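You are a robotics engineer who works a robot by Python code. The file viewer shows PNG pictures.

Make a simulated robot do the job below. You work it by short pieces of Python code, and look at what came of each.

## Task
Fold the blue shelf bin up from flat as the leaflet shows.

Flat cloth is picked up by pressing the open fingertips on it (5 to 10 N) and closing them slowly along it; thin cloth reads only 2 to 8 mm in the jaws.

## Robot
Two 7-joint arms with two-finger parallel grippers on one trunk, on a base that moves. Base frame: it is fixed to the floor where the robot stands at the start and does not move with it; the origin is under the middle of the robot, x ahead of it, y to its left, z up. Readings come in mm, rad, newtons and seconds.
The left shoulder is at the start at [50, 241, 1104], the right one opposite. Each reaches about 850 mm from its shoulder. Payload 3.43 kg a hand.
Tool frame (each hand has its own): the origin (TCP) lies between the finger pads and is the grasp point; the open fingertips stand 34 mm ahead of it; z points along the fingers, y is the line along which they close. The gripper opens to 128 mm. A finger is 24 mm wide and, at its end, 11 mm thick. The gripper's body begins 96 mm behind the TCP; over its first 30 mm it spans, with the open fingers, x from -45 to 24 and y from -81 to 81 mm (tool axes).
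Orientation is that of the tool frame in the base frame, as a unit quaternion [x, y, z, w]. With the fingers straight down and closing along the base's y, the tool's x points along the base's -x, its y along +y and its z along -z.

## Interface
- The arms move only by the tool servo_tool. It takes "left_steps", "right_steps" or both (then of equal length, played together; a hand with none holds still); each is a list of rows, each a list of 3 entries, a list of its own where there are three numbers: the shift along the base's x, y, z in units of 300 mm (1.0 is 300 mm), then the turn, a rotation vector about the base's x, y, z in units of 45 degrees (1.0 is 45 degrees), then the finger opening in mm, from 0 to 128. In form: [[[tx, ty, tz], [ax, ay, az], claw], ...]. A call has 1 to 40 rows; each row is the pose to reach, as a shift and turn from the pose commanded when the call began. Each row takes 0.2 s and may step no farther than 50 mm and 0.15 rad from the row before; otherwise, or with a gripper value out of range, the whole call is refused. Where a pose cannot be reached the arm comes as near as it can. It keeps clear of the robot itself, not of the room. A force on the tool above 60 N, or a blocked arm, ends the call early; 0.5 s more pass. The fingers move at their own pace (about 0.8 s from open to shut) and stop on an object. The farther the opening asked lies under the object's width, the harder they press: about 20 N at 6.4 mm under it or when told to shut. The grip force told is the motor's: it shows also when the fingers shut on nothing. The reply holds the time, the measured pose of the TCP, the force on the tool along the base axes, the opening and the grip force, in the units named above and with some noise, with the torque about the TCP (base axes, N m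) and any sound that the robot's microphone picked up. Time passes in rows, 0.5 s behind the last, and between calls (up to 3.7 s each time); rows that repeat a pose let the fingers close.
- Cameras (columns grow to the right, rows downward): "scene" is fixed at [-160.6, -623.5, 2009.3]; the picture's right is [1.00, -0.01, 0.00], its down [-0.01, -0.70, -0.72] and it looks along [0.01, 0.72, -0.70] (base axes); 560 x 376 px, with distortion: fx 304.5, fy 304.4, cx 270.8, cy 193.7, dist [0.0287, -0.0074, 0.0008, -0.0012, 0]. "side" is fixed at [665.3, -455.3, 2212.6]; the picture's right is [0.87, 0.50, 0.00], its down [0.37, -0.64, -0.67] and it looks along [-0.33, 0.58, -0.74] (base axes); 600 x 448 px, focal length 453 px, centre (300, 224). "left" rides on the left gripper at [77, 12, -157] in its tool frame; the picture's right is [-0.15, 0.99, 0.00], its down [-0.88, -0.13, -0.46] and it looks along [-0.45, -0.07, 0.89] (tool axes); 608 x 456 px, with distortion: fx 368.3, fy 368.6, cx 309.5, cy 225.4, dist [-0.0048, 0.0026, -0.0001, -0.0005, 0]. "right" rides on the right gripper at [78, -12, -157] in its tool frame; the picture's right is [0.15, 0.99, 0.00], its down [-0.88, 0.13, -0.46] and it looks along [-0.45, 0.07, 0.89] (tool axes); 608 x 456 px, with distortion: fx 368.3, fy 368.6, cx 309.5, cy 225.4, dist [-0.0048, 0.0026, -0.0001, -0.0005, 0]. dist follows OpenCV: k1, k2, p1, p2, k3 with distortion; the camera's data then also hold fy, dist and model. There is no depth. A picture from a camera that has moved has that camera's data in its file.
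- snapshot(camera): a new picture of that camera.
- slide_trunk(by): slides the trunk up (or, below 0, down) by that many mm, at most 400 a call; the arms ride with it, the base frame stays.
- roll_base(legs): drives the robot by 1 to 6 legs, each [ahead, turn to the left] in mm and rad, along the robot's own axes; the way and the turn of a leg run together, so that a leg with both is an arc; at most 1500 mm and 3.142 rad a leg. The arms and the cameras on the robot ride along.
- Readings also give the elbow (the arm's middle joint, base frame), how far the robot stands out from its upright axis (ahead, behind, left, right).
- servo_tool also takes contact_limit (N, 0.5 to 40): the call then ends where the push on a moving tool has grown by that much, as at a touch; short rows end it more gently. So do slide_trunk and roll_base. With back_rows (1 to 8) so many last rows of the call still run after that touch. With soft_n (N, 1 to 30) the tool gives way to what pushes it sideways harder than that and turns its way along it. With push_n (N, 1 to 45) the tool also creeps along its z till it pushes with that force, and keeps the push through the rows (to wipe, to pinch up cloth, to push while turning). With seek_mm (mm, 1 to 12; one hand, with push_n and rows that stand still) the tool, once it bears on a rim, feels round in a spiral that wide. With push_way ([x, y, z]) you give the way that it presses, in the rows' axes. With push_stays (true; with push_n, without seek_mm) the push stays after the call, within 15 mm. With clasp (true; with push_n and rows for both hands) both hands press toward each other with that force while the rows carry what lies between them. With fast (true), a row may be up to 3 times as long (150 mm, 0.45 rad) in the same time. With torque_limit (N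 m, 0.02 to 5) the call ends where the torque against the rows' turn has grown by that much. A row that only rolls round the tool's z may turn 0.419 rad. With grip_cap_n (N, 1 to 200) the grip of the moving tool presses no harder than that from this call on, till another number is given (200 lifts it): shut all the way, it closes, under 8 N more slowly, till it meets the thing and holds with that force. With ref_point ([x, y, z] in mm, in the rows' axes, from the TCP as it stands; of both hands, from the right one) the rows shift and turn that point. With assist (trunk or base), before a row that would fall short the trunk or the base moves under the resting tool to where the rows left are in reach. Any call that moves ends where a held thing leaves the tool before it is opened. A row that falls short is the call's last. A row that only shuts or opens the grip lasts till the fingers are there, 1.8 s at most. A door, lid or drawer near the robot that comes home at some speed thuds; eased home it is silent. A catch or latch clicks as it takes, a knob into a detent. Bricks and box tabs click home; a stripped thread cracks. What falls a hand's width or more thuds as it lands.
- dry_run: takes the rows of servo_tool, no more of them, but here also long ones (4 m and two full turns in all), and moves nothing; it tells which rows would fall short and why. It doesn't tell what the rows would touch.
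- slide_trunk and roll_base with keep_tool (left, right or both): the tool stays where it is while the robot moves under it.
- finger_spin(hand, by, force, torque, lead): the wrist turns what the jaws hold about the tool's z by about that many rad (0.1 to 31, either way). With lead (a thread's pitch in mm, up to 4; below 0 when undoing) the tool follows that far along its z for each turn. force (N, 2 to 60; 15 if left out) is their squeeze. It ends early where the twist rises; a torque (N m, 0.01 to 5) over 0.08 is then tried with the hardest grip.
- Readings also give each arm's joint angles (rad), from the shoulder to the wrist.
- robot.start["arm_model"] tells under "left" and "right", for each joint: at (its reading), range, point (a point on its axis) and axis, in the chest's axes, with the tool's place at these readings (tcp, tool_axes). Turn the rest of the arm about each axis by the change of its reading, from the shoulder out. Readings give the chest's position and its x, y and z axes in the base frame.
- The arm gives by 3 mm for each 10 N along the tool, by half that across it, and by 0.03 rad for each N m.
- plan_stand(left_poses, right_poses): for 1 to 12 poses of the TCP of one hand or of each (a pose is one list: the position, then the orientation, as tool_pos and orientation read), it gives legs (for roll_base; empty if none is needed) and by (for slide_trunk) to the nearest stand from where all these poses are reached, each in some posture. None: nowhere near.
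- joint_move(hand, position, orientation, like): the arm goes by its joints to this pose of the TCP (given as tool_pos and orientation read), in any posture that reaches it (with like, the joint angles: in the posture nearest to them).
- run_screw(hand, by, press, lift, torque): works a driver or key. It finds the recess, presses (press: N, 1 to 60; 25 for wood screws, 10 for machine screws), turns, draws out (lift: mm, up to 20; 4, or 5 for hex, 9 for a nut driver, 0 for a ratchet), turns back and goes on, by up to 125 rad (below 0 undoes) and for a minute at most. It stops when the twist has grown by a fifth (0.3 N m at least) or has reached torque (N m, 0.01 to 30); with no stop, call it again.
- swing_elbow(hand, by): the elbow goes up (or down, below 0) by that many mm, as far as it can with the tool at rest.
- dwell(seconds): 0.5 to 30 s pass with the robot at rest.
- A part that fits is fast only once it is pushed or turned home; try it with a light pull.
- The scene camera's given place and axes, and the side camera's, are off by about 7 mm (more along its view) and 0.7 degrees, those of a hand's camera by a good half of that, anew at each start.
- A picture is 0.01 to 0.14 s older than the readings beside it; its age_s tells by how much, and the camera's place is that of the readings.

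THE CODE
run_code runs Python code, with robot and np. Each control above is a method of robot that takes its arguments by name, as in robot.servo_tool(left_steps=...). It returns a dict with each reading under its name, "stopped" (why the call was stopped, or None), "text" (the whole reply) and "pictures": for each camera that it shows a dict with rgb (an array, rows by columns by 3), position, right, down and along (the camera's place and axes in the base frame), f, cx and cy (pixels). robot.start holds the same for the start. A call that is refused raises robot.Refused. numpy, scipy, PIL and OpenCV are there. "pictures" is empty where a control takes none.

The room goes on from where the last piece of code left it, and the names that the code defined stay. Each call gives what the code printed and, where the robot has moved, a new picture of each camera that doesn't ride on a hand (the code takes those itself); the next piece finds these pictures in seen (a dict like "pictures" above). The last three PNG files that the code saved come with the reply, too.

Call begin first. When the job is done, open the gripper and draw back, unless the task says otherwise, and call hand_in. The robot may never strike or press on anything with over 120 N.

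Request:
begin()

```text
The code runs in /workdir/runs/start0.
time_s: 0.0
left_tool_pos: [302.6, 463.1, 1099.7]
left_orientation: [0.0, 1.0, 0.001, 0.0]
left_force: [-1.5, -0.1, 0.9]
left_ft_torque: [0.01, -0.01, -0.03]
left_opening: 128.2
left_grip_force: 0.1
left_joint angles: [0.344, 2.046, 0.051, 1.812, 2.126, -1.84, 0.246]
left_elbow: [19.5, 516.6, 1244.8]
right_tool_pos: [437.9, 40.6, 1023.7]
right_orientation: [0.001, 1.0, 0.0, 0.0]
right_force: [0.6, 0.2, 0.6]
right_ft_torque: [0.0, -0.01, 0.0]
right_opening: 128.2
right_grip_force: 0.0
right_joint angles: [1.635, -0.009, -1.133, 1.332, 1.529, -2.011, 1.347]
right_elbow: [357.8, -220.2, 1131.6]
trunk travel left (down, up): [-275.0, 126.0]
robot x, y, heading: [3.7, 0.3, 0.003]
stands out: [484.0, 280.0, 584.0, 299.0]
chest position: [0.5, -0.4, 1103.5]
chest axes: [[1.0, 0.0, 0.0], [0.0, 1.0, 0.0], [0.0, 0.0, 1.0]]
at 0 s; pictures: scene, side
```

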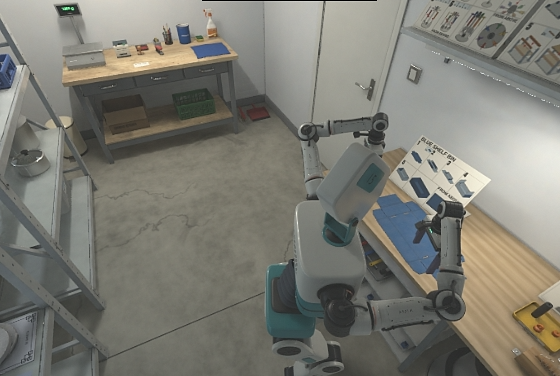

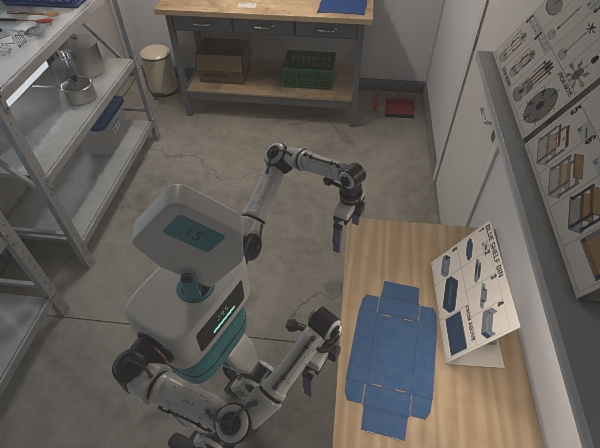

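```python
from PIL import Image
import cv2, json
print(robot.start.keys())
for c in ['left','right']:
    r=robot.snapshot(camera=c)
    p=r['pictures'][c]
    print({k:v for k,v in p.items() if k!='rgb'})
    Image.fromarray(p['rgb']).save(f'{c}.png')
s=robot.start['pictures']['side']
print({k:v for k,v in s.items() if k!='rgb'})
Image.fromarray(s['rgb'][200:448,320:560]).resize((960,992),Image.LANCZOS).save('side_z.png')
print(robot.start['arm_model'])
```

```text
dict_keys(['stopped', 'text', 'time_s', 'left_tool_pos', 'left_orientation', 'left_force', 'left_ft_torque', 'left_opening', 'left_grip_force', 'left_joint angles', 'left_elbow', 'right_tool_pos', 'right_orientation', 'right_force', 'right_ft_torque', 'right_opening', 'right_grip_force', 'right_joint angles', 'right_elbow', 'trunk travel left (down, up)', 'robot x, y, heading', 'stands out', 'chest position', 'chest axes', 'pictures', 'arm_model'])
{'position': array([ 224.7,  473.8, 1255.6]), 'right': array([0.1444, 0.9895, 0.0028]), 'down': array([ 0.8797, -0.1296,  0.4575]), 'along': array([ 0.4531, -0.0635, -0.8892]), 'f': 368.3, 'cx': 309.5, 'cy': 225.4, 'fy': 368.6, 'dist': array([-0.0048,  0.0026, -0.0001, -0.0005,  0.    ]), 'model': 'radial', 'age_s': 0.11}
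{'position': array([ 360.8,   28. , 1179.7]), 'right': array([-1.469e-01,  9.891e-01, -9.000e-04]), 'down': array([0.88  , 0.1311, 0.4565]), 'along': array([ 0.4516,  0.0662, -0.8898]), 'f': 368.3, 'cx': 309.5, 'cy': 225.4, 'fy': 368.6, 'dist': array([-0.0048,  0.0026, -0.0001, -0.0005,  0.    ]), 'model': 'radial', 'age_s': 0.091}
{'position': array([ 665.3, -455.3, 2212.6]), 'right': array([0.8673, 0.4977, 0.    ]), 'down': array([ 0.3697, -0.6443, -0.6695]), 'along': array([-0.3332,  0.5807, -0.7428]), 'f': 453.3, 'cx': 300.0, 'cy': 224.0, 'age_s': 0.087}
{'left': {'at': [0.3447, 2.04553, 0.05131, 1.81183, 2.12511, -1.83993, 0.24644], 'range': [[-1.15192, 2.96706], [-0.40143, 2.56563], [-2.56563, 2.56563], [0.03491, 2.51327], [-2.86234, 2.86234], [-2.00713, 2.00713], [-3.00197, 3.00197]], 'point': [[50.0, 176.8, 0.0], [50.0, 241.2, 0.0], [35.6, 323.9, 40.0], [20.6, 516.4, 141.0], [111.8, 511.0, 176.7], [302.4, 463.1, 231.1], [302.5, 463.1, 176.1]], 'axis': [[0.0, -1.0, 0.0], [0.9412, 0.0, 0.3379], [0.1544, -0.8894, -0.4302], [0.3483, 0.4565, -0.8187], [-0.9347, 0.235, -0.2666], [-0.2435, -0.9699, -0.0014], [-0.001, -0.0012, 1.0]], 'slides': [False, False, False, False, False, False, False], 'tcp': [302.7, 463.3, -4.9], 'tool_axes': [[-1.0, -0.0005, -0.001], [-0.0005, 1.0, 0.0012], [0.001, 0.0012, -1.0]]}, 'right': {'at': [1.6352, -0.00925, -1.13359, 1.33204, 1.52943, -2.00992, 1.34652], 'range': [[-1.15192, 2.96706], [-0.40143, 2.56563], [-2.56563, 2.56563], [0.03491, 2.51327], [-2.86234, 2.86234], [-2.00713, 2.00713], [-3.00197, 3.00197]], 'point': [[50.0, -176.7, 0.0], [50.0, -241.1, 0.0], [142.8, -240.3, 6.0], [358.6, -220.1, 28.4], [397.5, -139.5, 68.5], [438.6, 40.5, 155.2], [438.6, 40.5, 100.2]], 'axis': [[0.0, -1.0, 0.0], [0.0643, 0.0, -0.9979], [0.9979, 0.0093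, 0.0643], [-0.0544, -0.4234, 0.9043], [0.2013, 0.8824, 0.4253], [0.9749, -0.2224, 0.0001], [0.0001, 0.0, -1.0]], 'slides': [False, False, False, False, False, False, False], 'tcp': [438.6, 40.5, -80.8], 'tool_axes': [[-1.0, 0.0001, -0.0001], [0.0001, 1.0, 0.0], [0.0001, 0.0, -1.0]]}}
at 0 s; pictures: left.png, right.png, side_z.png
```

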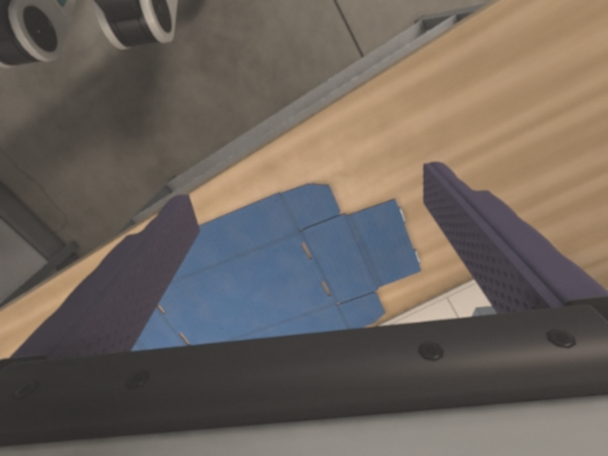

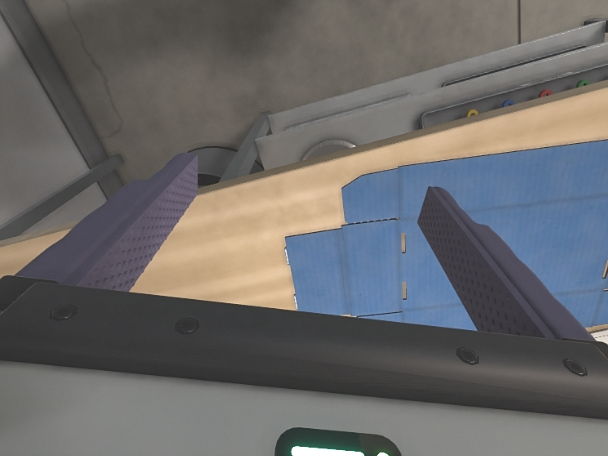

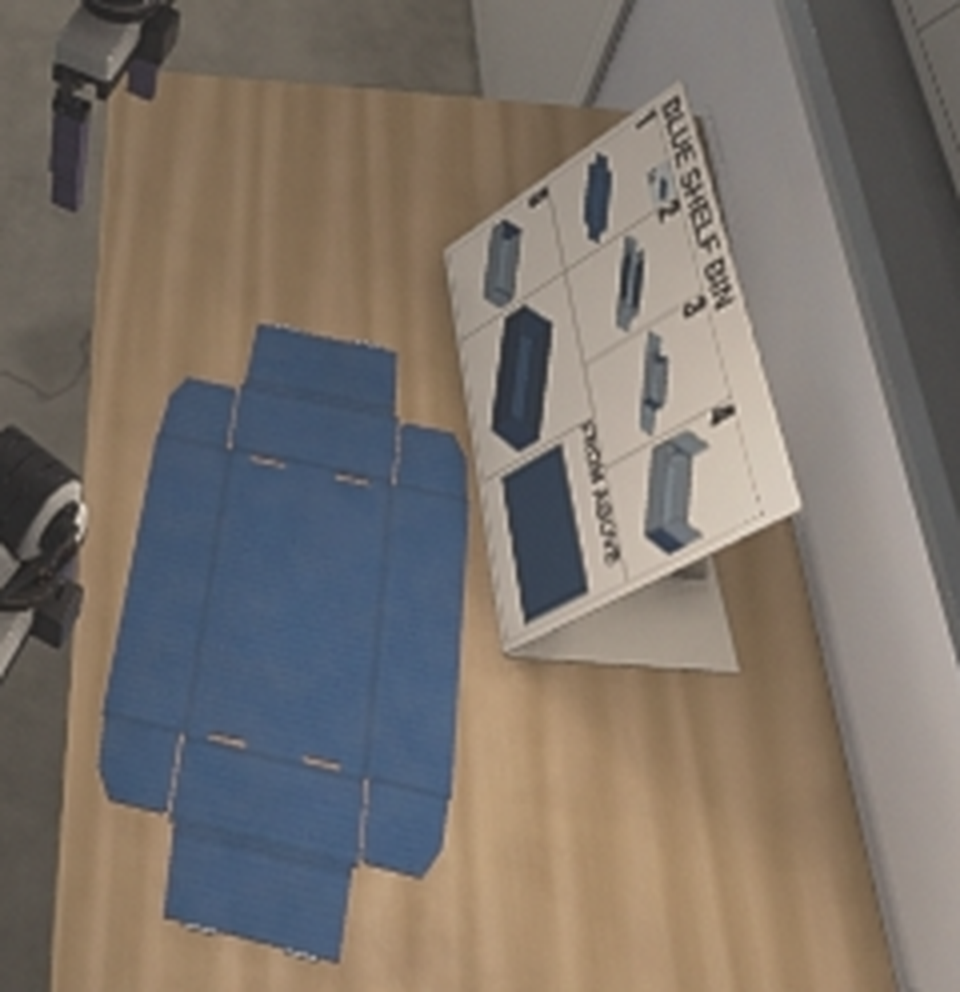

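```python
from scipy.spatial.transform import Rotation as Rot, Slerp
np.set_printoptions(precision=3, suppress=True, linewidth=160)
def K(p):
    return np.array([[p['f'],0,p['cx']],[0,p.get('fy',p['f']),p['cy']],[0,0,1.]])
def ray(p,uv):
    d=p.get('dist',None)
    if d is None: d=np.zeros(5)
    n=cv2.undistortPoints(np.array([[uv]],float),K(p),np.array(d,float))[0,0]
    v=n[0]*np.array(p['right'])+n[1]*np.array(p['down'])+np.array(p['along'])
    return np.array(p['position'],float), v/np.linalg.norm(v)
def onz(p,uv,z):
    o,v=ray(p,uv); return o+v*(z-o[2])/v[2]
def proj(p,X):
    X=np.atleast_2d(X).astype(float)-p['position']
    c=np.stack([X@p['right'],X@p['down'],X@p['along']],1)
    d=p.get('dist',None)
    if d is None: d=np.zeros(5)
    uv,_=cv2.projectPoints(c,np.zeros(3),np.zeros(3),K(p),np.array(d,float))
    return uv[:,0]
def tri(obs):
    A=np.zeros((3,3));b=np.zeros(3)
    rs=[ray(p,uv) for p,uv in obs]
    for o,v in rs:
        M=np.eye(3)-np.outer(v,v);A+=M;b+=M@o
    X=np.linalg.solve(A,b)
    return X,[round(float(np.linalg.norm(np.cross(X-o,v))),1) for o,v in rs]
def snap(c,name=None,scale=1):
    p=robot.snapshot(camera=c)['pictures'][c]
    if name:
        im=Image.fromarray(p['rgb'])
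        if scale!=1: im=im.resize((int(im.width*scale),int(im.height*scale)),Image.LANCZOS)
        im.save(name)
    return p
def crop(p,x0,y0,x1,y1,s,name):
    Image.fromarray(p['rgb'][y0:y1,x0:x1]).resize((int((x1-x0)*s),int((y1-y0)*s)),Image.LANCZOS).save(name)
L0=snap('left');R0=snap('right');S0=robot.start['pictures']['side'];C0=robot.start['pictures']['scene']
def sz(x,y): return (320+x/4-0.375,200+y/4-0.375)
print(tri([(L0,(396,199)),(S0,sz(258,324))]))
print(tri([(L0,(421,271)),(S0,sz(397,351))]))
print(tri([(R0,(285,237)),(S0,sz(165,917))]))
print(tri([(R0,(342,188)),(S0,sz(108,800))]))
print(tri([(S0,sz(680,82)),(C0,(421,135))]))
print(tri([(S0,sz(801,510)),(C0,(490,179))]))
print(tri([(S0,sz(443,252)),(C0,(389,178))]))
```

```text
(array([445.354, 567.963, 781.321]), [3.1, 3.1])
(array([571.456, 601.96 , 783.55 ]), [3.6, 3.6])
(array([594.644,  33.794, 765.903]), [4.3, 4.3])
(array([518.118,  93.765, 763.46 ]), [3.8, 3.8])
(array([ 704.85 ,  828.831, 1033.105]), [9.3, 9.3])
(array([ 887.698,  443.289, 1039.711]), [11.3, 11.3])
(array([569.304, 748.287, 784.715]), [7.6, 7.6])
at 0 s; pictures: none, as the robot has not moved
```

```python
ST={}
def upd(r):
    for k,v in r.items():
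        if k not in('pictures',): ST[k]=v
    return r
upd(robot.start)
def pose(h):
    return np.array(ST[h+'_tool_pos'],float), Rot.from_quat(ST[h+'_orientation'])
def rep(r,hs=('left','right')):
    s=f"t={r.get('time_s')} stopped={r.get('stopped')}"
    for h in hs:
        if h+'_tool_pos' in r:
            s+=f"\n {h}: p={r[h+'_tool_pos']} q={r[h+'_orientation']} F={r[h+'_force']} T={r[h+'_ft_torque']} op={r[h+'_opening']} g={r[h+'_grip_force']}"
    print(s)
def mkR(z,y):
    z=np.array(z,float);z/=np.linalg.norm(z);y=np.array(y,float);y-=z*(y@z);y/=np.linalg.norm(y)
    return Rot.from_matrix(np.stack([np.cross(y,z),y,z],1))
for uv in [(345,220),(333,440)]:
    print(onz(S0,uv,775))
for uv in [sz(443,252),sz(505,655),sz(738,670),(478,226),(540,447)]:
    print(onz(S0,uv,775))
print(robot.start['text'])
```

```text
[176.867 785.066 775.   ]
[538.173 -35.699 775.   ]
[571.386 747.024 775.   ]
[755.579 367.211 775.   ]
[927.576 450.763 775.   ]
[ 682.647 1035.386  775.   ]
[1078.1    251.655  775.   ]
time_s: 0.0
left_tool_pos: [302.6, 463.1, 1099.7]
left_orientation: [0.0, 1.0, 0.001, 0.0]
left_force: [-1.5, -0.1, 0.9]
left_ft_torque: [0.01, -0.01, -0.03]
left_opening: 128.2
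left_grip_force: 0.1
left_joint angles: [0.344, 2.046, 0.051, 1.812, 2.126, -1.84, 0.246]
left_elbow: [19.5, 516.6, 1244.8]
right_tool_pos: [437.9, 40.6, 1023.7]
right_orientation: [0.001, 1.0, 0.0, 0.0]
right_force: [0.6, 0.2, 0.6]
right_ft_torque: [0.0, -0.01, 0.0]
right_opening: 128.2
right_grip_force: 0.0
right_joint angles: [1.635, -0.009, -1.133, 1.332, 1.529, -2.011, 1.347]
right_elbow: [357.8, -220.2, 1131.6]
trunk travel left (down, up): [-275.0, 126.0]
robot x, y, heading: [3.7, 0.3, 0.003]
stands out: [484.0, 280.0, 584.0, 299.0]
chest position: [0.5, -0.4, 1103.5]
chest axes: [[1.0, 0.0, 0.0], [0.0, 1.0, 0.0], [0.0, 0.0, 1.0]]
at 0 s; pictures: none, as the robot has not moved
```

```python
def rows_for(h,wps,start=None,step=40.,astep=0.12):
    # wps: list of (pos,Rot,open,[min rows]); returns rows relative to start
    p0,R0_=start if start is not None else pose(h)
    rows=[];pp,Rp=p0,R0_
    for w in wps:
        p,R,o=w[:3];p=np.array(p,float)
        n=max(1,int(np.ceil(np.linalg.norm(p-pp)/step)),int(np.ceil((R*Rp.inv()).magnitude()/astep)),w[3] if len(w)>3 else 1)
        rv=(R*Rp.inv()).as_rotvec()
        for i in range(1,n+1):
            t=i/n;q=pp+(p-pp)*t;Q=Rot.from_rotvec(rv*t)*Rp
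            rows.append([((q-p0)/300).tolist(),((Q*R0_.inv()).as_rotvec()/(np.pi/4)).tolist(),float(o)])
        pp,Rp=p,R
    return rows
def go(h,wps,step=40.,astep=0.12,quiet=False,**kw):
    rows=rows_for(h,wps,step=step,astep=astep)
    r=upd(robot.servo_tool(**{h+'_steps':rows},**kw))
    if not quiet: rep(r,(h,))
    return r
def dry(h,wps,**kw):
    r=robot.dry_run(**{h+'_steps':rows_for(h,wps,**kw)});print(r['text']);return r
CAMT={'left':np.array([77,12,-157.]),'right':np.array([78,-12,-157.])}
n=np.array([0.9,0.43,0]);a=np.radians(45)
z=n*np.sin(a)+np.array([0,0,-np.cos(a)])
R=mkR(z,[-0.43,0.9,0])
cam=np.array([420,450,1120.])
p=cam-R.apply(CAMT['left']);print(p)
dry('left',[(p,R,128)])
```

```text
[ 574.406  510.472 1063.22 ]
every row is in reach
at 0 s; pictures: scene, side
```

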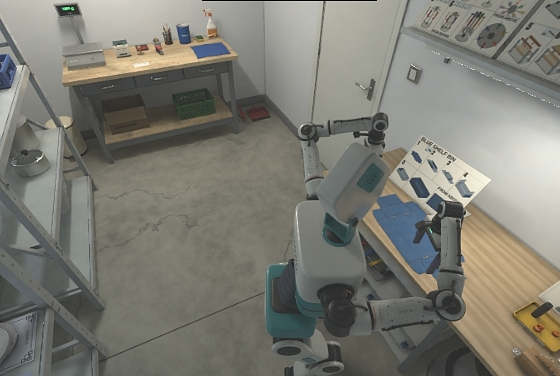

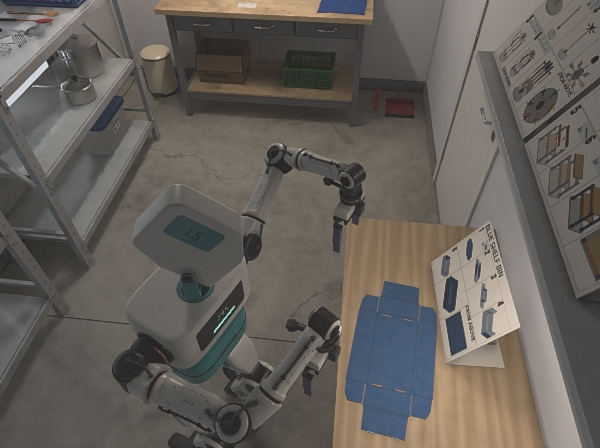

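```python
r=go('left',[(p,R,128)])
print(r['pictures'].keys())
P1=snap('left')
Image.fromarray(P1['rgb'][::-1,::-1]).resize((1216,912),Image.LANCZOS).save('leaf.png')
```

```text
t=2.2 stopped=None
 left: p=[575.6, 511.4, 1060.8] q=[-0.203, 0.901, 0.087, 0.373] F=[-0.1, 0.3, 0.8] T=[-0.04, -0.02, -0.03] op=128.2 g=0.0
dict_keys([])
at 2 s; pictures: scene, side, leaf.png
```

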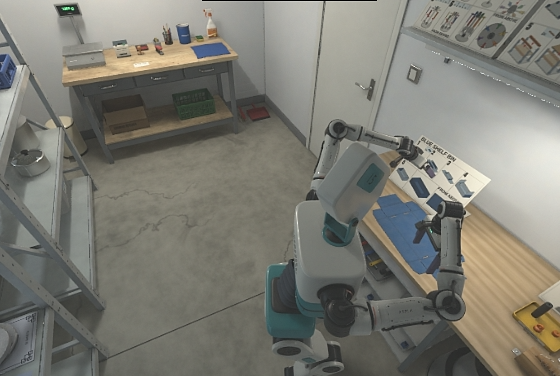

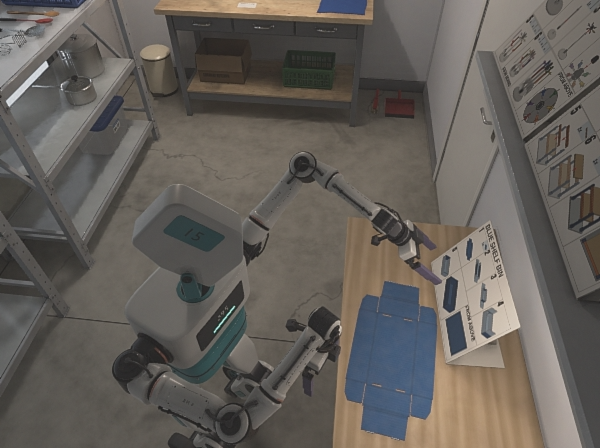

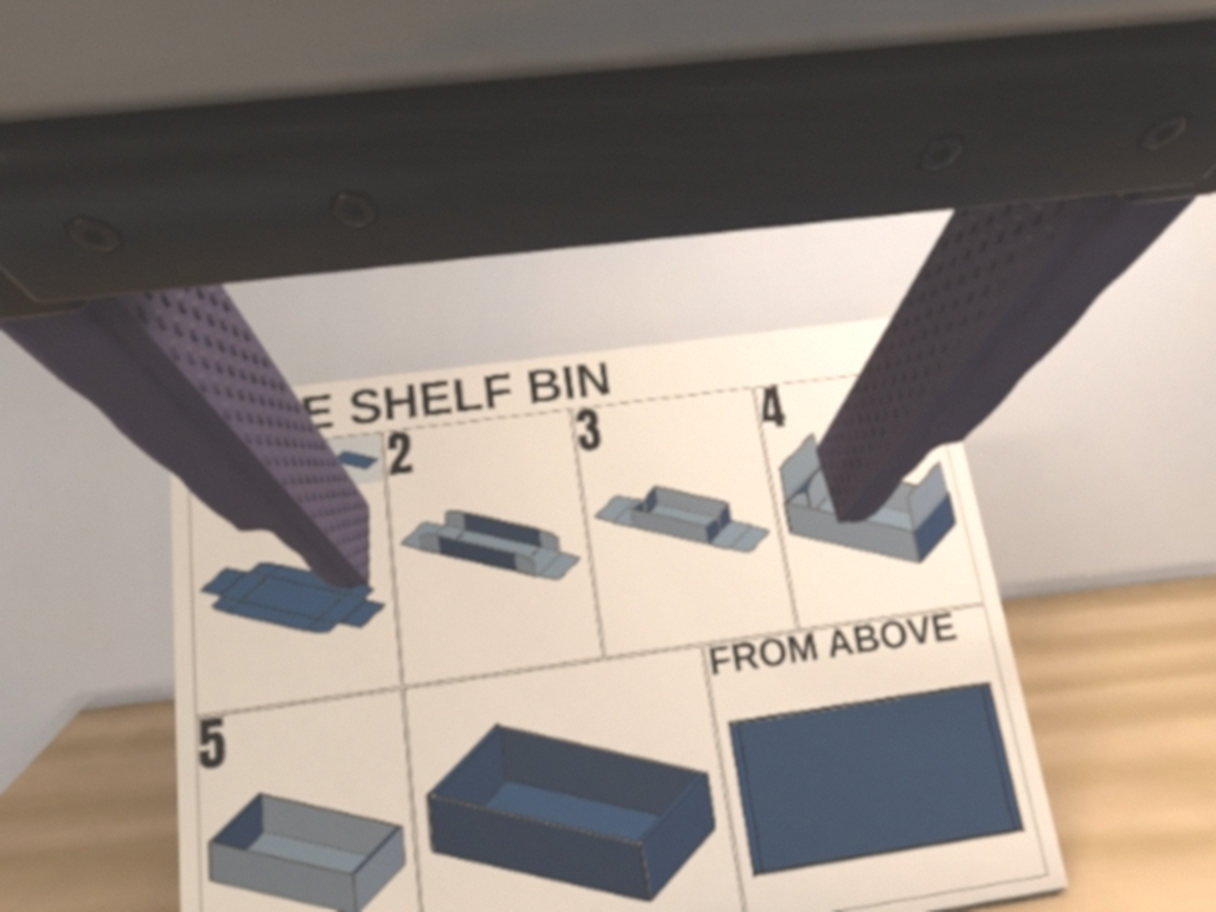

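```python
a=np.radians(62)
z=n*np.sin(a)+np.array([0,0,-np.cos(a)])
R=mkR(z,[-0.43,0.9,0])
cam=np.array([470,590,1070.])
p=cam-R.apply(CAMT['left']);print(p)
r=go('left',[(p,R,128)])
P2=snap('left')
Image.fromarray(P2['rgb'][::-1,::-1][200:]).resize((1520,640),Image.LANCZOS).save('leaf.png')
cam=np.array([560,410,1070.])
p=cam-R.apply(CAMT['left']);print(p)
r=go('left',[(p,R,128)])
P3=snap('left')
Image.fromarray(P3['rgb'][::-1,::-1][200:]).resize((1520,640),Image.LANCZOS).save('leaf2.png')
```

```text
[ 632.865  654.514 1064.095]
t=3.5 stopped=None
 left: p=[629.4, 654.1, 1063.9] q=[-0.187, 0.837, 0.111, 0.502] F=[1.0, -0.2, 0.1] T=[0.02, 0.0, 0.01] op=128.2 g=0.1
[ 722.865  474.514 1064.095]
t=5.1 stopped=None
 left: p=[726.2, 475.9, 1065.3] q=[-0.192, 0.836, 0.114, 0.501] F=[-0.3, -0.4, 0.8] T=[0.01, 0.04, -0.02] op=128.2 g=0.1
at 5 s; pictures: scene, side, leaf.png, leaf2.png
```

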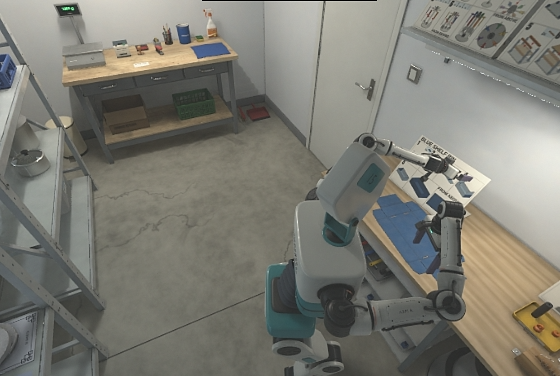

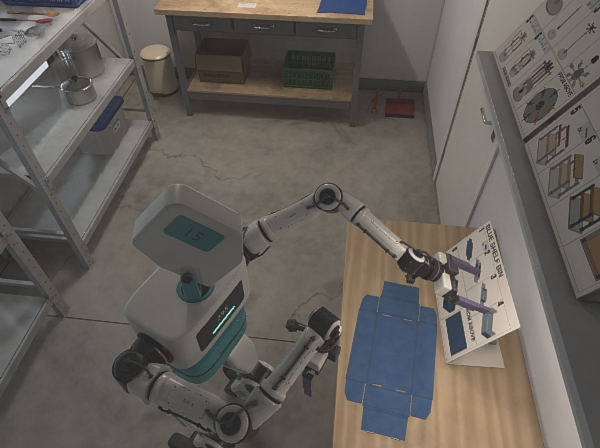

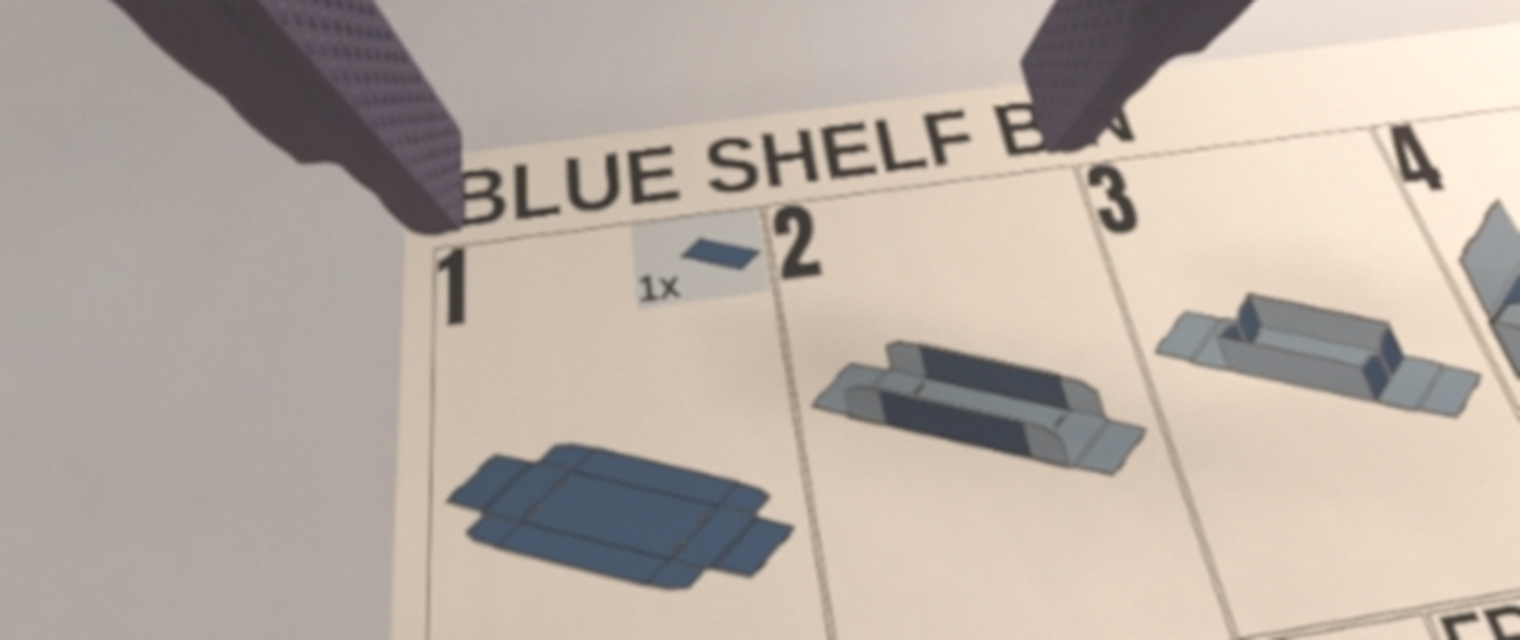

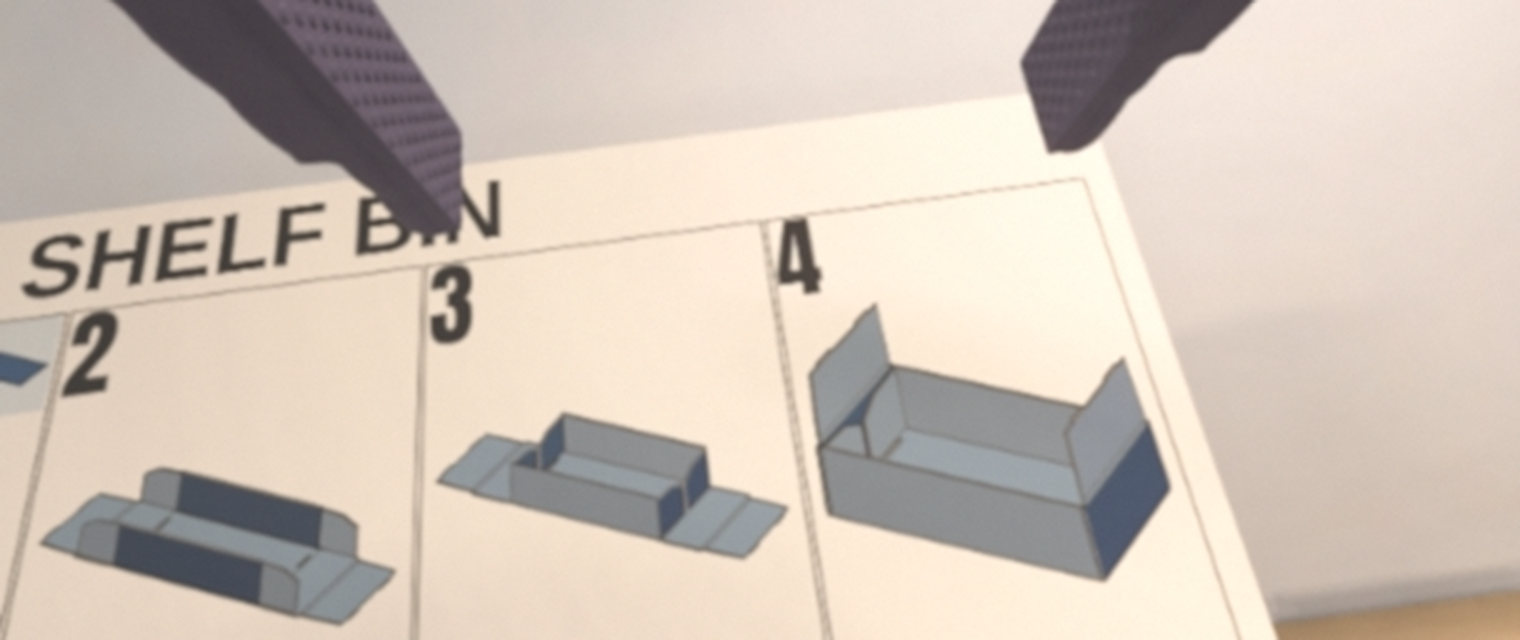

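```python
Rd=mkR([0,0,-1],[0,1,0])
r=go('left',[(np.array([560,400,1120.]),R,128),(np.array([400,300,1080.]),Rd,128)])
r=go('right',[(np.array([400,-200,1080.]),Rd,128)])
print(r['text'])
```

```text
t=8.6 stopped=None
 left: p=[398.2, 295.7, 1080.3] q=[0.0, 1.0, 0.001, 0.002] F=[0.0, -0.3, 1.0] T=[0.03, -0.01, 0.05] op=128.2 g=0.2
t=10.5 stopped=None
 right: p=[402.8, -201.9, 1078.9] q=[0.0, 1.0, 0.002, 0.0] F=[-0.5, -0.1, 0.3] T=[-0.03, 0.02, 0.03] op=128.2 g=0.1
time_s: 10.5
left_tool_pos: [398.4, 296.0, 1080.0]
left_orientation: [-0.001, 1.0, 0.0, 0.002]
left_force: [0.1, 0.0, 0.1]
left_ft_torque: [-0.02, 0.0, 0.02]
left_opening: 128.2
left_grip_force: 0.0
left_joint angles: [-0.398, 2.307, 0.719, 1.794, 2.262, -1.585, 0.641]
left_elbow: [149.0, 460.2, 1297.4]
right_tool_pos: [402.8, -201.9, 1078.9]
right_orientation: [0.0, 1.0, 0.002, 0.0]
right_force: [-0.5, -0.1, 0.3]
right_ft_torque: [-0.03, 0.02, 0.03]
right_opening: 128.2
right_grip_force: 0.1
right_joint angles: [2.121, 0.787, -1.58, 1.796, 2.047, -1.841, 1.073]
right_elbow: [246.3, -446.8, 1225.6]
right joints allow a turn about the tool's z of: [2.269, -4.014]
trunk travel left (down, up): [-275.0, 126.0]
robot x, y, heading: [3.7, 0.3, 0.003]
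stands out: [447.0, 280.0, 537.0, 507.0]
chest position: [-0.4, 0.9, 1103.6]
chest axes: [[1.0, 0.0001, 0.0], [-0.0001, 1.0, -0.0002], [0.0, 0.0002, 1.0]]
at 10 s; pictures: scene, side
```

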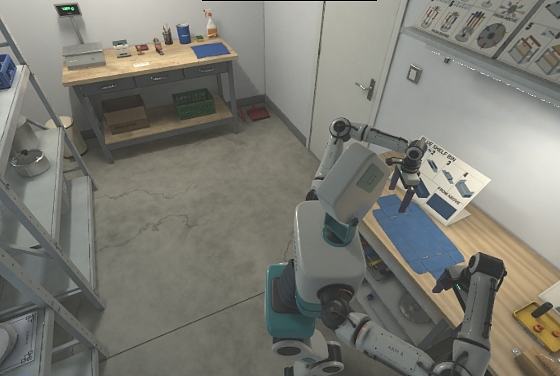

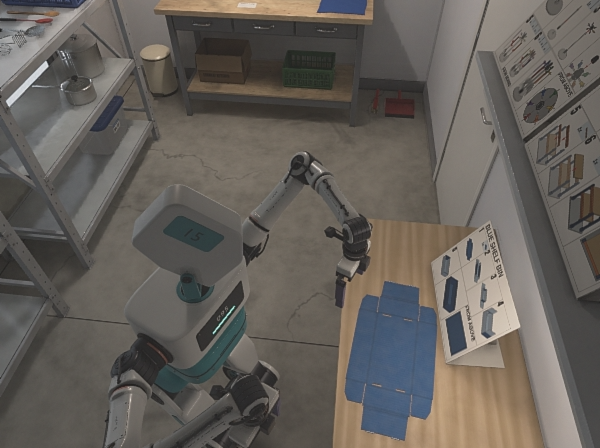

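```python
r=upd(robot.roll_base(legs=[[0,0.412],[80,0]]));print(r['text'])
```

```text
time_s: 13.0
left_tool_pos: [318.8, 461.5, 1079.8]
left_orientation: [-0.205, 0.979, 0.002, 0.001]
left_force: [0.4, 0.8, -0.7]
left_ft_torque: [-0.03, 0.01, -0.01]
left_opening: 128.2
left_grip_force: 0.0
left_joint angles: [-0.396, 2.307, 0.719, 1.796, 2.26, -1.585, 0.641]
left_elbow: [22.1, 514.4, 1299.0]
right_tool_pos: [518.8, 7.8, 1077.7]
right_orientation: [-0.206, 0.979, 0.0, 0.001]
right_force: [-0.4, -0.6, 0.2]
right_ft_torque: [0.02, 0.05, -0.02]
right_opening: 128.2
right_grip_force: 0.0
right_joint angles: [2.119, 0.784, -1.578, 1.794, 2.046, -1.845, 1.077]
right_elbow: [478.6, -277.2, 1225.6]
trunk travel left (down, up): [-275.0, 127.0]
robot x, y, heading: [70.7, 30.0, 0.415]
stands out: [448.0, 280.0, 537.0, 507.0]
chest position: [71.6, 31.3, 1103.0]
chest axes: [[0.916, 0.4013, -0.0006], [-0.4013, 0.916, 0.0], [0.0006, 0.0002, 1.0]]
at 13 s; pictures: scene, side
```

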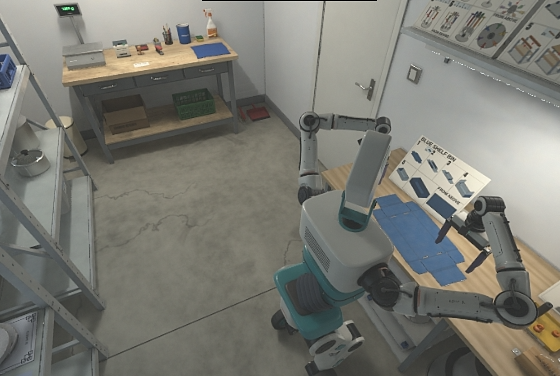

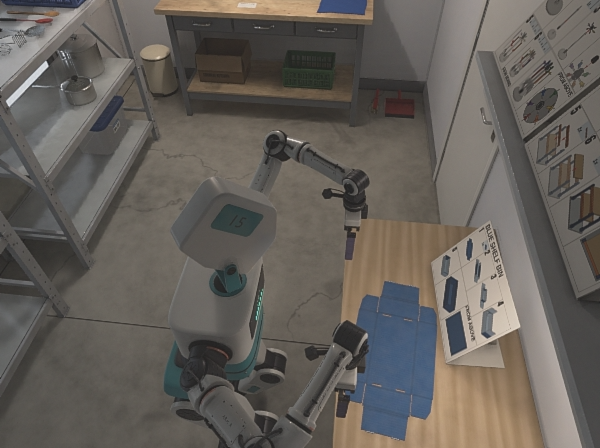

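```python
TH=0.415
RW=Rot.from_euler('z',TH)
def B(p): return RW.apply(np.array(p,float))      # work->base
def W(p): return RW.inv().apply(np.array(p,float)) # base->work
def RB(z,y): return RW*mkR(z,y)
DOWN=RB([0,0,-1],[0,1,0])
def wp(h): return W(ST[h+'_tool_pos'])
def go2(lw,rw,step=40.,astep=0.12,quiet=False,**kw):
    # same number of waypoints; synchronised
    assert len(lw)==len(rw)
    pl,Rl=pose('left');pr,Rr=pose('right');L=[];Rr_=[]
    for a,b in zip(lw,rw):
        n=max(1,int(np.ceil(np.linalg.norm(a[0]-pl)/step)),int(np.ceil(np.linalg.norm(b[0]-pr)/step)),int(np.ceil((a[1]*Rl.inv()).magnitude()/astep)),int(np.ceil((b[1]*Rr.inv()).magnitude()/astep)),a[3] if len(a)>3 else 1,b[3] if len(b)>3 else 1)
        L.append((a[0],a[1],a[2],n));Rr_.append((b[0],b[1],b[2],n));pl,Rl=a[:2];pr,Rr=b[:2]
    r=upd(robot.servo_tool(left_steps=rows_for('left',L,step=step,astep=astep),right_steps=rows_for('right',Rr_,step=step,astep=astep),**kw))
    if not quiet: rep(r)
    return r
def rep(r,hs=('left','right')):
    s=f"t={r.get('time_s')} stopped={r.get('stopped')}"
    for h in hs:
        if h+'_tool_pos' in r:
            Rm=(RW.inv()*Rot.from_quat(r[h+'_orientation'])).as_matrix()
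            s+=f"\n {h}: p={W(r[h+'_tool_pos']).round(1)} z={Rm[:,2].round(2)} y={Rm[:,1].round(2)} F={W(r[h+'_force']).round(1)} T={W(r[h+'_ft_torque']).round(2)} op={r[h+'_opening']} g={r[h+'_grip_force']}"
    for l in r.get('text','').split('\n'):
        k=l.split(':')[0]
        if not(k.startswith(('left_','right_','time_s','trunk travel','robot x','stands out','chest','right joints allow','left joints allow'))): s+='\n  | '+l
    print(s)
r=go2([(B([680,200,1060]),DOWN,128)],[(B([680,-100,1060]),DOWN,128)])
robot.dwell(seconds=0.5)
A1=snap('left','a.png',2);A2=snap('right','b.png',2)
```

```text
t=14.6 stopped=None
 left: p=[ 612.5  232.2 1068.1] z=[ 0.01 -0.   -1.  ] y=[ 0.  1. -0.] F=[0.5 0.4 0. ] T=[-0.01 -0.04  0.01] op=128.2 g=0.0
 right: p=[ 645.8 -118.1 1064. ] z=[-0. -0. -1.] y=[ 0.  1. -0.] F=[-0.3  0.8  0.2] T=[-0.02  0.01  0.  ] op=128.2 g=0.1
  | left hand out of reach, approached as far as the arm can: row 5 (row 5: joint 1, 2 at its end (1 is at the shoulder); short by 34.0 mm and 0.0 rad)
at 15 s; pictures: scene, side, a.png, b.png
```

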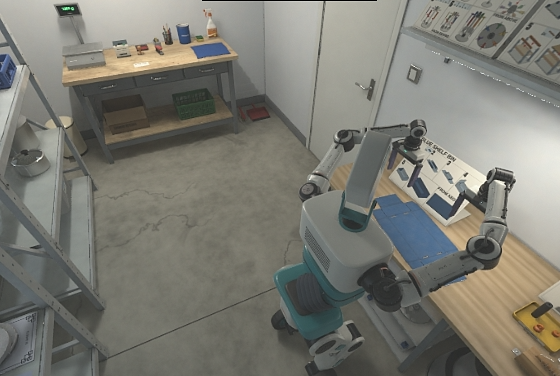

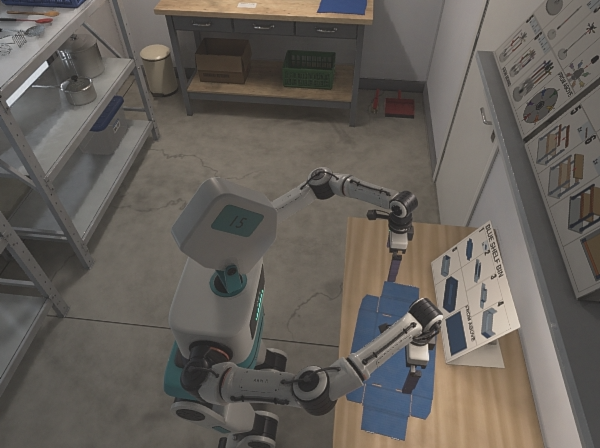

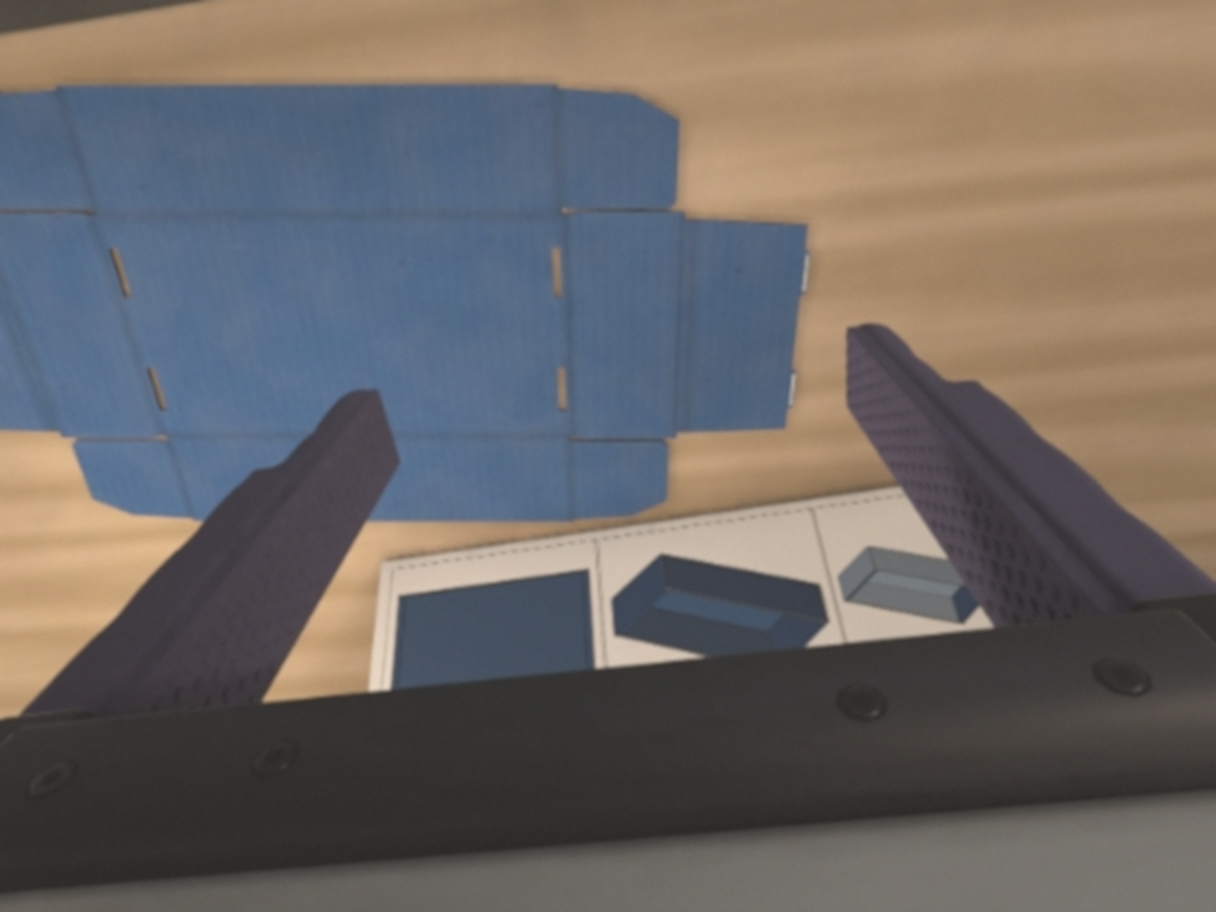

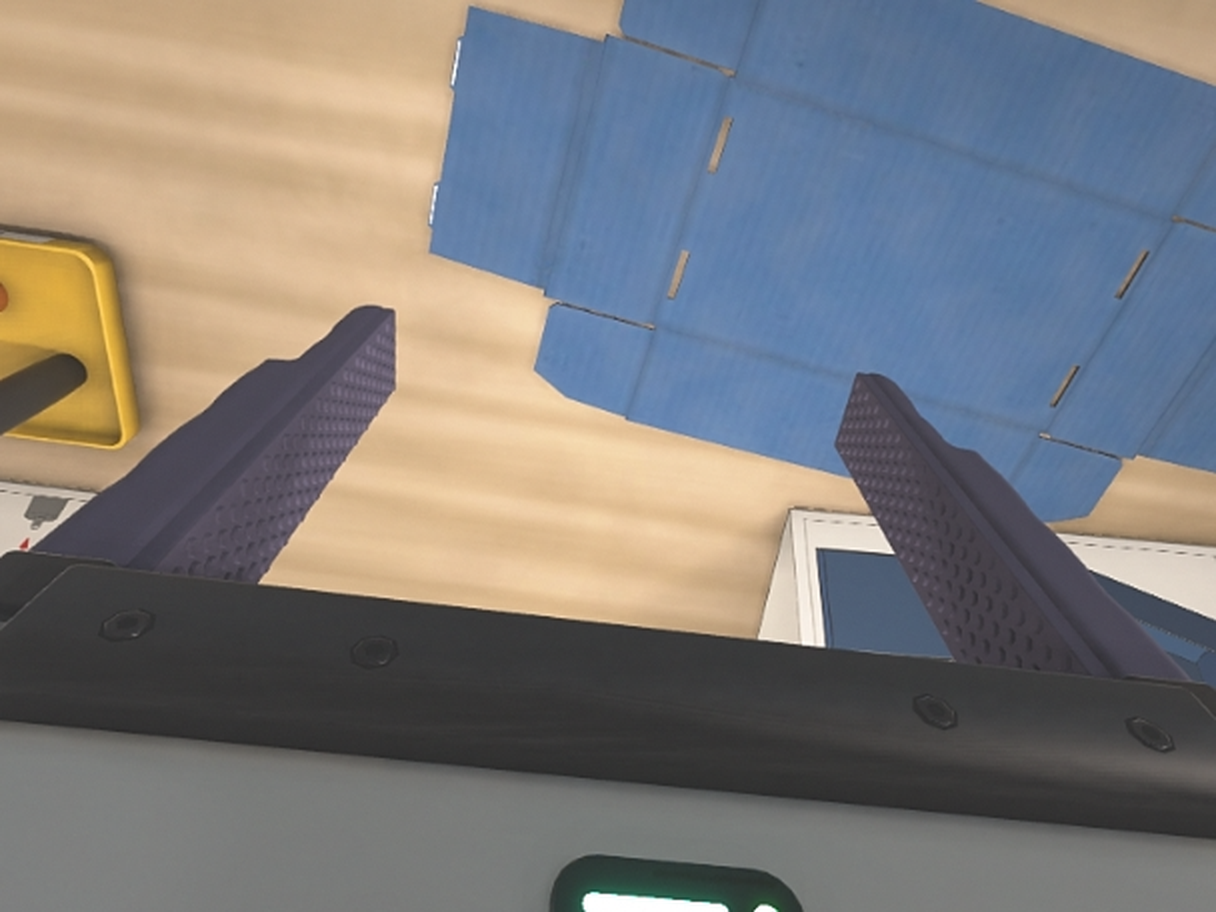

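```python
def h2(x,y): return (x/2-0.25,y/2-0.25)
pairs={'slotRn':((120,272),(721,145)),'slotRf':((157,388),(678,274)),'slotLn':((557,271),(1132,274)),'slotLf':((562,388),(1065,386)),
'cutRn':((94,212),(734,74)),'cutRf':((166,438),(654,327)),'cutLn':((563,210),(1172,218)),'cutLf':((570,439),(1041,435))}
for k,(a,b) in pairs.items():
    X,e=tri([(A1,h2(*a)),(A2,h2(*b))]);print(k,W(X).round(1),e)
print(ST['left_joint angles'],ST['right_joint angles'],ST['left_elbow'],ST['right_elbow'])
```

```text
slotRn [597.4 -68.7 783.4] [1.7, 1.7]
slotRf [671.2 -79.4 783.2] [2.1, 2.1]
slotLn [633.9 190.2 782. ] [3.6, 3.6]
slotLf [707.8 179.5 783.6] [3.9, 3.9]
cutRn [562.4 -68.8 782. ] [1.9, 1.9]
cutRf [705.5 -88.2 784.2] [2.5, 2.5]
cutLn [600.2 199.9 779.6] [3.6, 3.6]
cutLf [743.7 178.2 784.3] [4.5, 4.5]
[-1.148, 2.559, 1.52, 1.213, 1.841, -1.855, 0.661] [1.967, 0.204, -1.646, 0.867, 1.869, -1.829, 0.686] [184.0, 513.1, 1210.7] [489.4, -92.3, 1218.9]
at 15 s; pictures: none, as the robot has not moved
```

```python
AM=robot.start['arm_model']
def fk(h,q,chest=None):
    m=AM[h];R=np.eye(3);t=np.zeros(3);pts=[];axs=[]
    for i in range(7):
        a=np.array(m['axis'][i]);a=a/np.linalg.norm(a);p=np.array(m['point'][i])
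        pts.append(R@p+t);axs.append(R@a)
        Ri=Rot.from_rotvec(a*(q[i]-m['at'][i])).as_matrix()
        t=t+R@(p-Ri@p);R=R@Ri
    tcp=R@np.array(m['tcp'])+t;Rt=R@np.array(m['tool_axes']).T
    C=np.array(ST['chest axes']).T;c=np.array(ST['chest position']) if chest is None else np.array(chest)
    return C@tcp+c,C@Rt,np.array(pts)@C.T+c,np.array(axs)@C.T
for h in('left','right'):
    o=fk(h,ST[h+'_joint angles']);print(o[0],ST[h+'_tool_pos'],Rot.from_matrix(o[1]).as_quat(),o[2][3],ST[h+'_elbow'])
def ik(h,p,R,q0,chest=None,it=120,center=0.05):
    lo,hi=np.array(AM[h]['range']).T;q=np.array(q0,float);Rm=R.as_matrix();mid=(lo+hi)/2;half=(hi-lo)/2
    for k in range(it):
        x,Rt,pts,axs=fk(h,q,chest)
        e=np.r_[(p-x)/300,Rot.from_matrix(Rm@Rt.T).as_rotvec()]
        J=np.vstack([np.cross(axs,x-pts).T/300,axs.T])
        Ji=J.T@np.linalg.inv(J@J.T+1e-3*np.eye(6))
        g=-((q-mid)/half)**5/half*center*(k<it-15)*6
        dq=Ji@e+(np.eye(7)-Ji@J)@g
        s=np.abs(dq).max()
        if s>0.3:dq*=0.3/s
        q=np.clip(q+dq,lo+0.01,hi-0.01)
        if center==0 and np.linalg.norm(e)<1e-4:break
    x,Rt,pts,axs=fk(h,q,chest)
    err=np.linalg.norm(p-x)+300*Rot.from_matrix(Rm@Rt.T).magnitude()
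    return q,err,np.min(np.minimum(q-lo,hi-q)),pts
def iks(h,p,R,n=12,chest=None,seed=0):
    rng=np.random.default_rng(seed);lo,hi=np.array(AM[h]['range']).T;out=[]
    for i in range(n):
        q0=ST[h+'_joint angles'] if i==0 else lo+(hi-lo)*(0.15+0.7*rng.random(7))
        q,e,m,pts=ik(h,p,R,q0,chest)
        if e<2 and not any(np.abs(q-o[0]).max()<0.3 for o in out): out.append((q,m,pts))
    out.sort(key=lambda o:-o[1]);return out
for h,t in(('left',200),('right',-100)):
    for q,m,pts in iks(h,B([650,t,830]),DOWN): print(h,q,round(m,2),W(pts[3]).round())
```

```text
[ 468.039  460.043 1067.855] [466.9, 459.5, 1068.1] [-0.205  0.979 -0.     0.004] [ 184.404  511.543 1212.429] [184.0, 513.1, 1210.7]
[ 639.095  152.498 1064.741] [638.6, 152.3, 1064.0] [-0.205  0.979 -0.001 -0.002] [ 491.725  -95.516 1219.678] [489.4, -92.3, 1218.9]
left [ 1.577  0.514 -1.706  1.209 -1.518  1.449 -2.448] 0.55 [ 408.  375. 1102.]
left [ 1.558  0.516 -1.673  1.209  1.6   -1.465  0.694] 0.54 [ 408.  376. 1097.]
right [ 1.576  0.262 -1.714  1.086 -1.5    1.448 -2.324] 0.56 [ 432. -304. 1101.]
right [ 1.539  0.266 -1.642  1.086  1.58  -1.486  0.819] 0.52 [ 431. -305. 1091.]
right [ 1.306  0.231 -1.194  1.086  1.193 -1.718  0.776] 0.29 [ 424. -295. 1029.]
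at 15 s; pictures: none, as the robot has not moved
```

```python
print(W(onz(A2,h2(138,440),790)),W(onz(A2,h2(108,258),790)))
go('right',[(B([600,-220,1020]),DOWN,128)])
go('left',[(B([540,280,1060]),DOWN,128)])
q,e,m,pts=ik('left',B([560,260,1000]),DOWN,[1.558,0.516,-1.673,1.209,1.6,-1.465,0.694]);print(q,e,m)
r=upd(robot.joint_move(hand='left',position=B([560,260,1000]).tolist(),orientation=DOWN.as_quat().tolist(),like=q.tolist()));rep(r);print(ST['left_joint angles'])
```

```text
[ 824.413 -409.814  790.   ] [ 705.524 -409.195  790.   ]
t=16.4 stopped=None
 right: p=[ 600.4 -218.4 1019.8] z=[ 0. -0. -1.] y=[ 0.  1. -0.] F=[-0.7 -0.6  0. ] T=[ 0.01 -0.02 -0.02] op=128.2 g=0.1
t=17.4 stopped=None
 left: p=[ 538.8  278.3 1060.9] z=[ 0.  0. -1.] y=[0. 1. 0.] F=[-0.6 -1.1  0.5] T=[-0.01  0.02 -0.03] op=128.2 g=0.1
[ 2.018  0.821 -1.783  1.607  1.876 -1.679  0.773] 1.9074812334908485e-13 0.3282273397768791
t=23.6 stopped=None
 left: p=[ 561.   259.7 1000.1] z=[-0. -0. -1.] y=[ 0.  1. -0.] F=[-0.3  0.1  0.4] T=[-0.01  0.04 -0.04] op=128.2 g=0.0
 right: p=[ 601.1 -217.3 1020.3] z=[-0. -0. -1.] y=[ 0.  1. -0.] F=[ 0.2  0.2 -0.3] T=[-0.04 -0.    0.02] op=128.2 g=0.2
[1.974, 0.826, -1.712, 1.6, 1.85, -1.719, 0.778]
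at 24 s; pictures: scene, side
```

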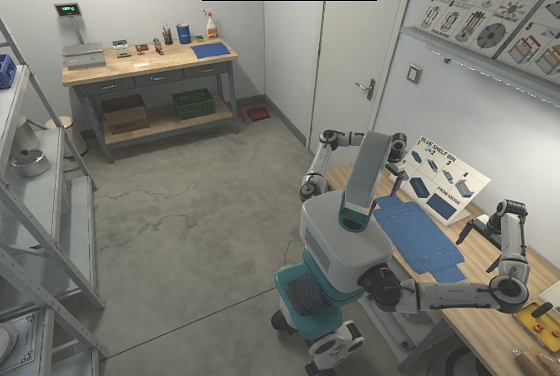

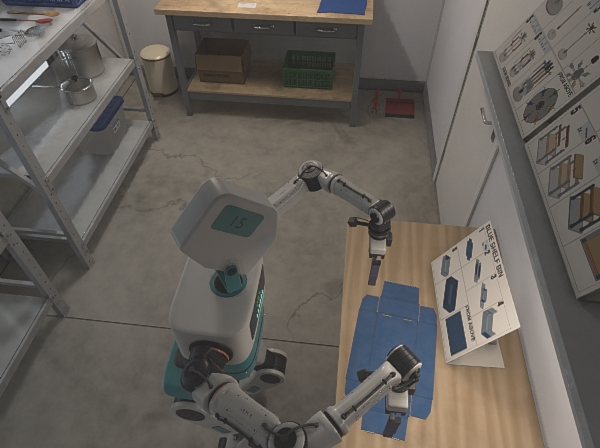

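```python
def snapk(h):
    r=robot.snapshot(camera=h);p=r['pictures'][h]
    if h+'_tool_pos' in r: upd(r)
    p['tcp']=np.array(ST[h+'_tool_pos']);p['q']=np.array(ST[h+'_orientation']);p['hand']=h
    return p
r=robot.snapshot(camera='left');print(r.keys())
def Rw(yaw=0,pitch=0,roll=0):
    # from DOWN: pitch>0 tips fingers forward(+n), roll>0 tips fingers to +t, then yaw about z
    return RW*Rot.from_euler('z',yaw,degrees=True)*Rot.from_euler('y',-pitch,degrees=True)*Rot.from_euler('x',roll,degrees=True)*mkR([0,0,-1],[0,1,0])
CAL={'left':[],'right':[]}
def lookat(h,target,R,dist,v=110):
    # camera placed so that target is at column 309,row v
    al=np.array([-0.45,-0.07 if h=='left' else 0.07,0.89]);dn=np.array([-0.88,-0.13 if h=='left' else 0.13,-0.46])
    d=al+dn*(v-225)/368;d/=np.linalg.norm(d)
    cam=B(target)-R.apply(d)*dist
    return cam-R.apply(CAMT[h])
for h,tg in(('right',[635,-90,782]),('left',[670,200,782])):
    sg=1 if h=='right' else -1
    for (yaw,pit,rol,d) in[(0,0,0,270),(40*sg,0,0,270),(-35*sg,0,0,300),(0,25,0,260),(0,0,20*sg,330),(0,0,0,390)]:
        R=Rw(yaw,pit,rol);p=lookat(h,tg,R,d)
        go(h,[(p,R,128)],quiet=True);upd(robot.dwell(seconds=0.5))
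        print(h,W(p).round(),wp(h).round())
        CAL[h].append(snapk(h))
    go(h,[(B([560,-260*sg,1000]),DOWN,128)],quiet=True)
for h in CAL:
    Image.fromarray(np.vstack([np.hstack([c['rgb'][:330] for c in CAL[h][i:i+2]]) for i in(0,2,4)])).save(h+'.png')
```

```text
dict_keys(['stopped', 'text', 'taken', 'pictures'])
right [668. -86. 891.] [666. -87. 892.]
right [657. -65. 891.] [658. -66. 890.]
right [ 660. -103.  921.] [ 662. -103.  920.]
right [624. -85. 887.] [624. -85. 886.]
right [ 658. -145.  941.] [ 657. -146.  942.]
right [ 648.  -89. 1009.] [ 648.  -88. 1009.]
left [702. 196. 891.] [701. 196. 890.]
left [692. 176. 891.] [691. 176. 893.]
left [694. 213. 921.] [693. 213. 920.]
left [659. 195. 886.] [660. 194. 888.]
left [692. 255. 941.] [693. 256. 939.]
left [ 682.  199. 1009.] [ 680.  198. 1013.]
at 52 s; pictures: scene, side, left.png, right.png
```

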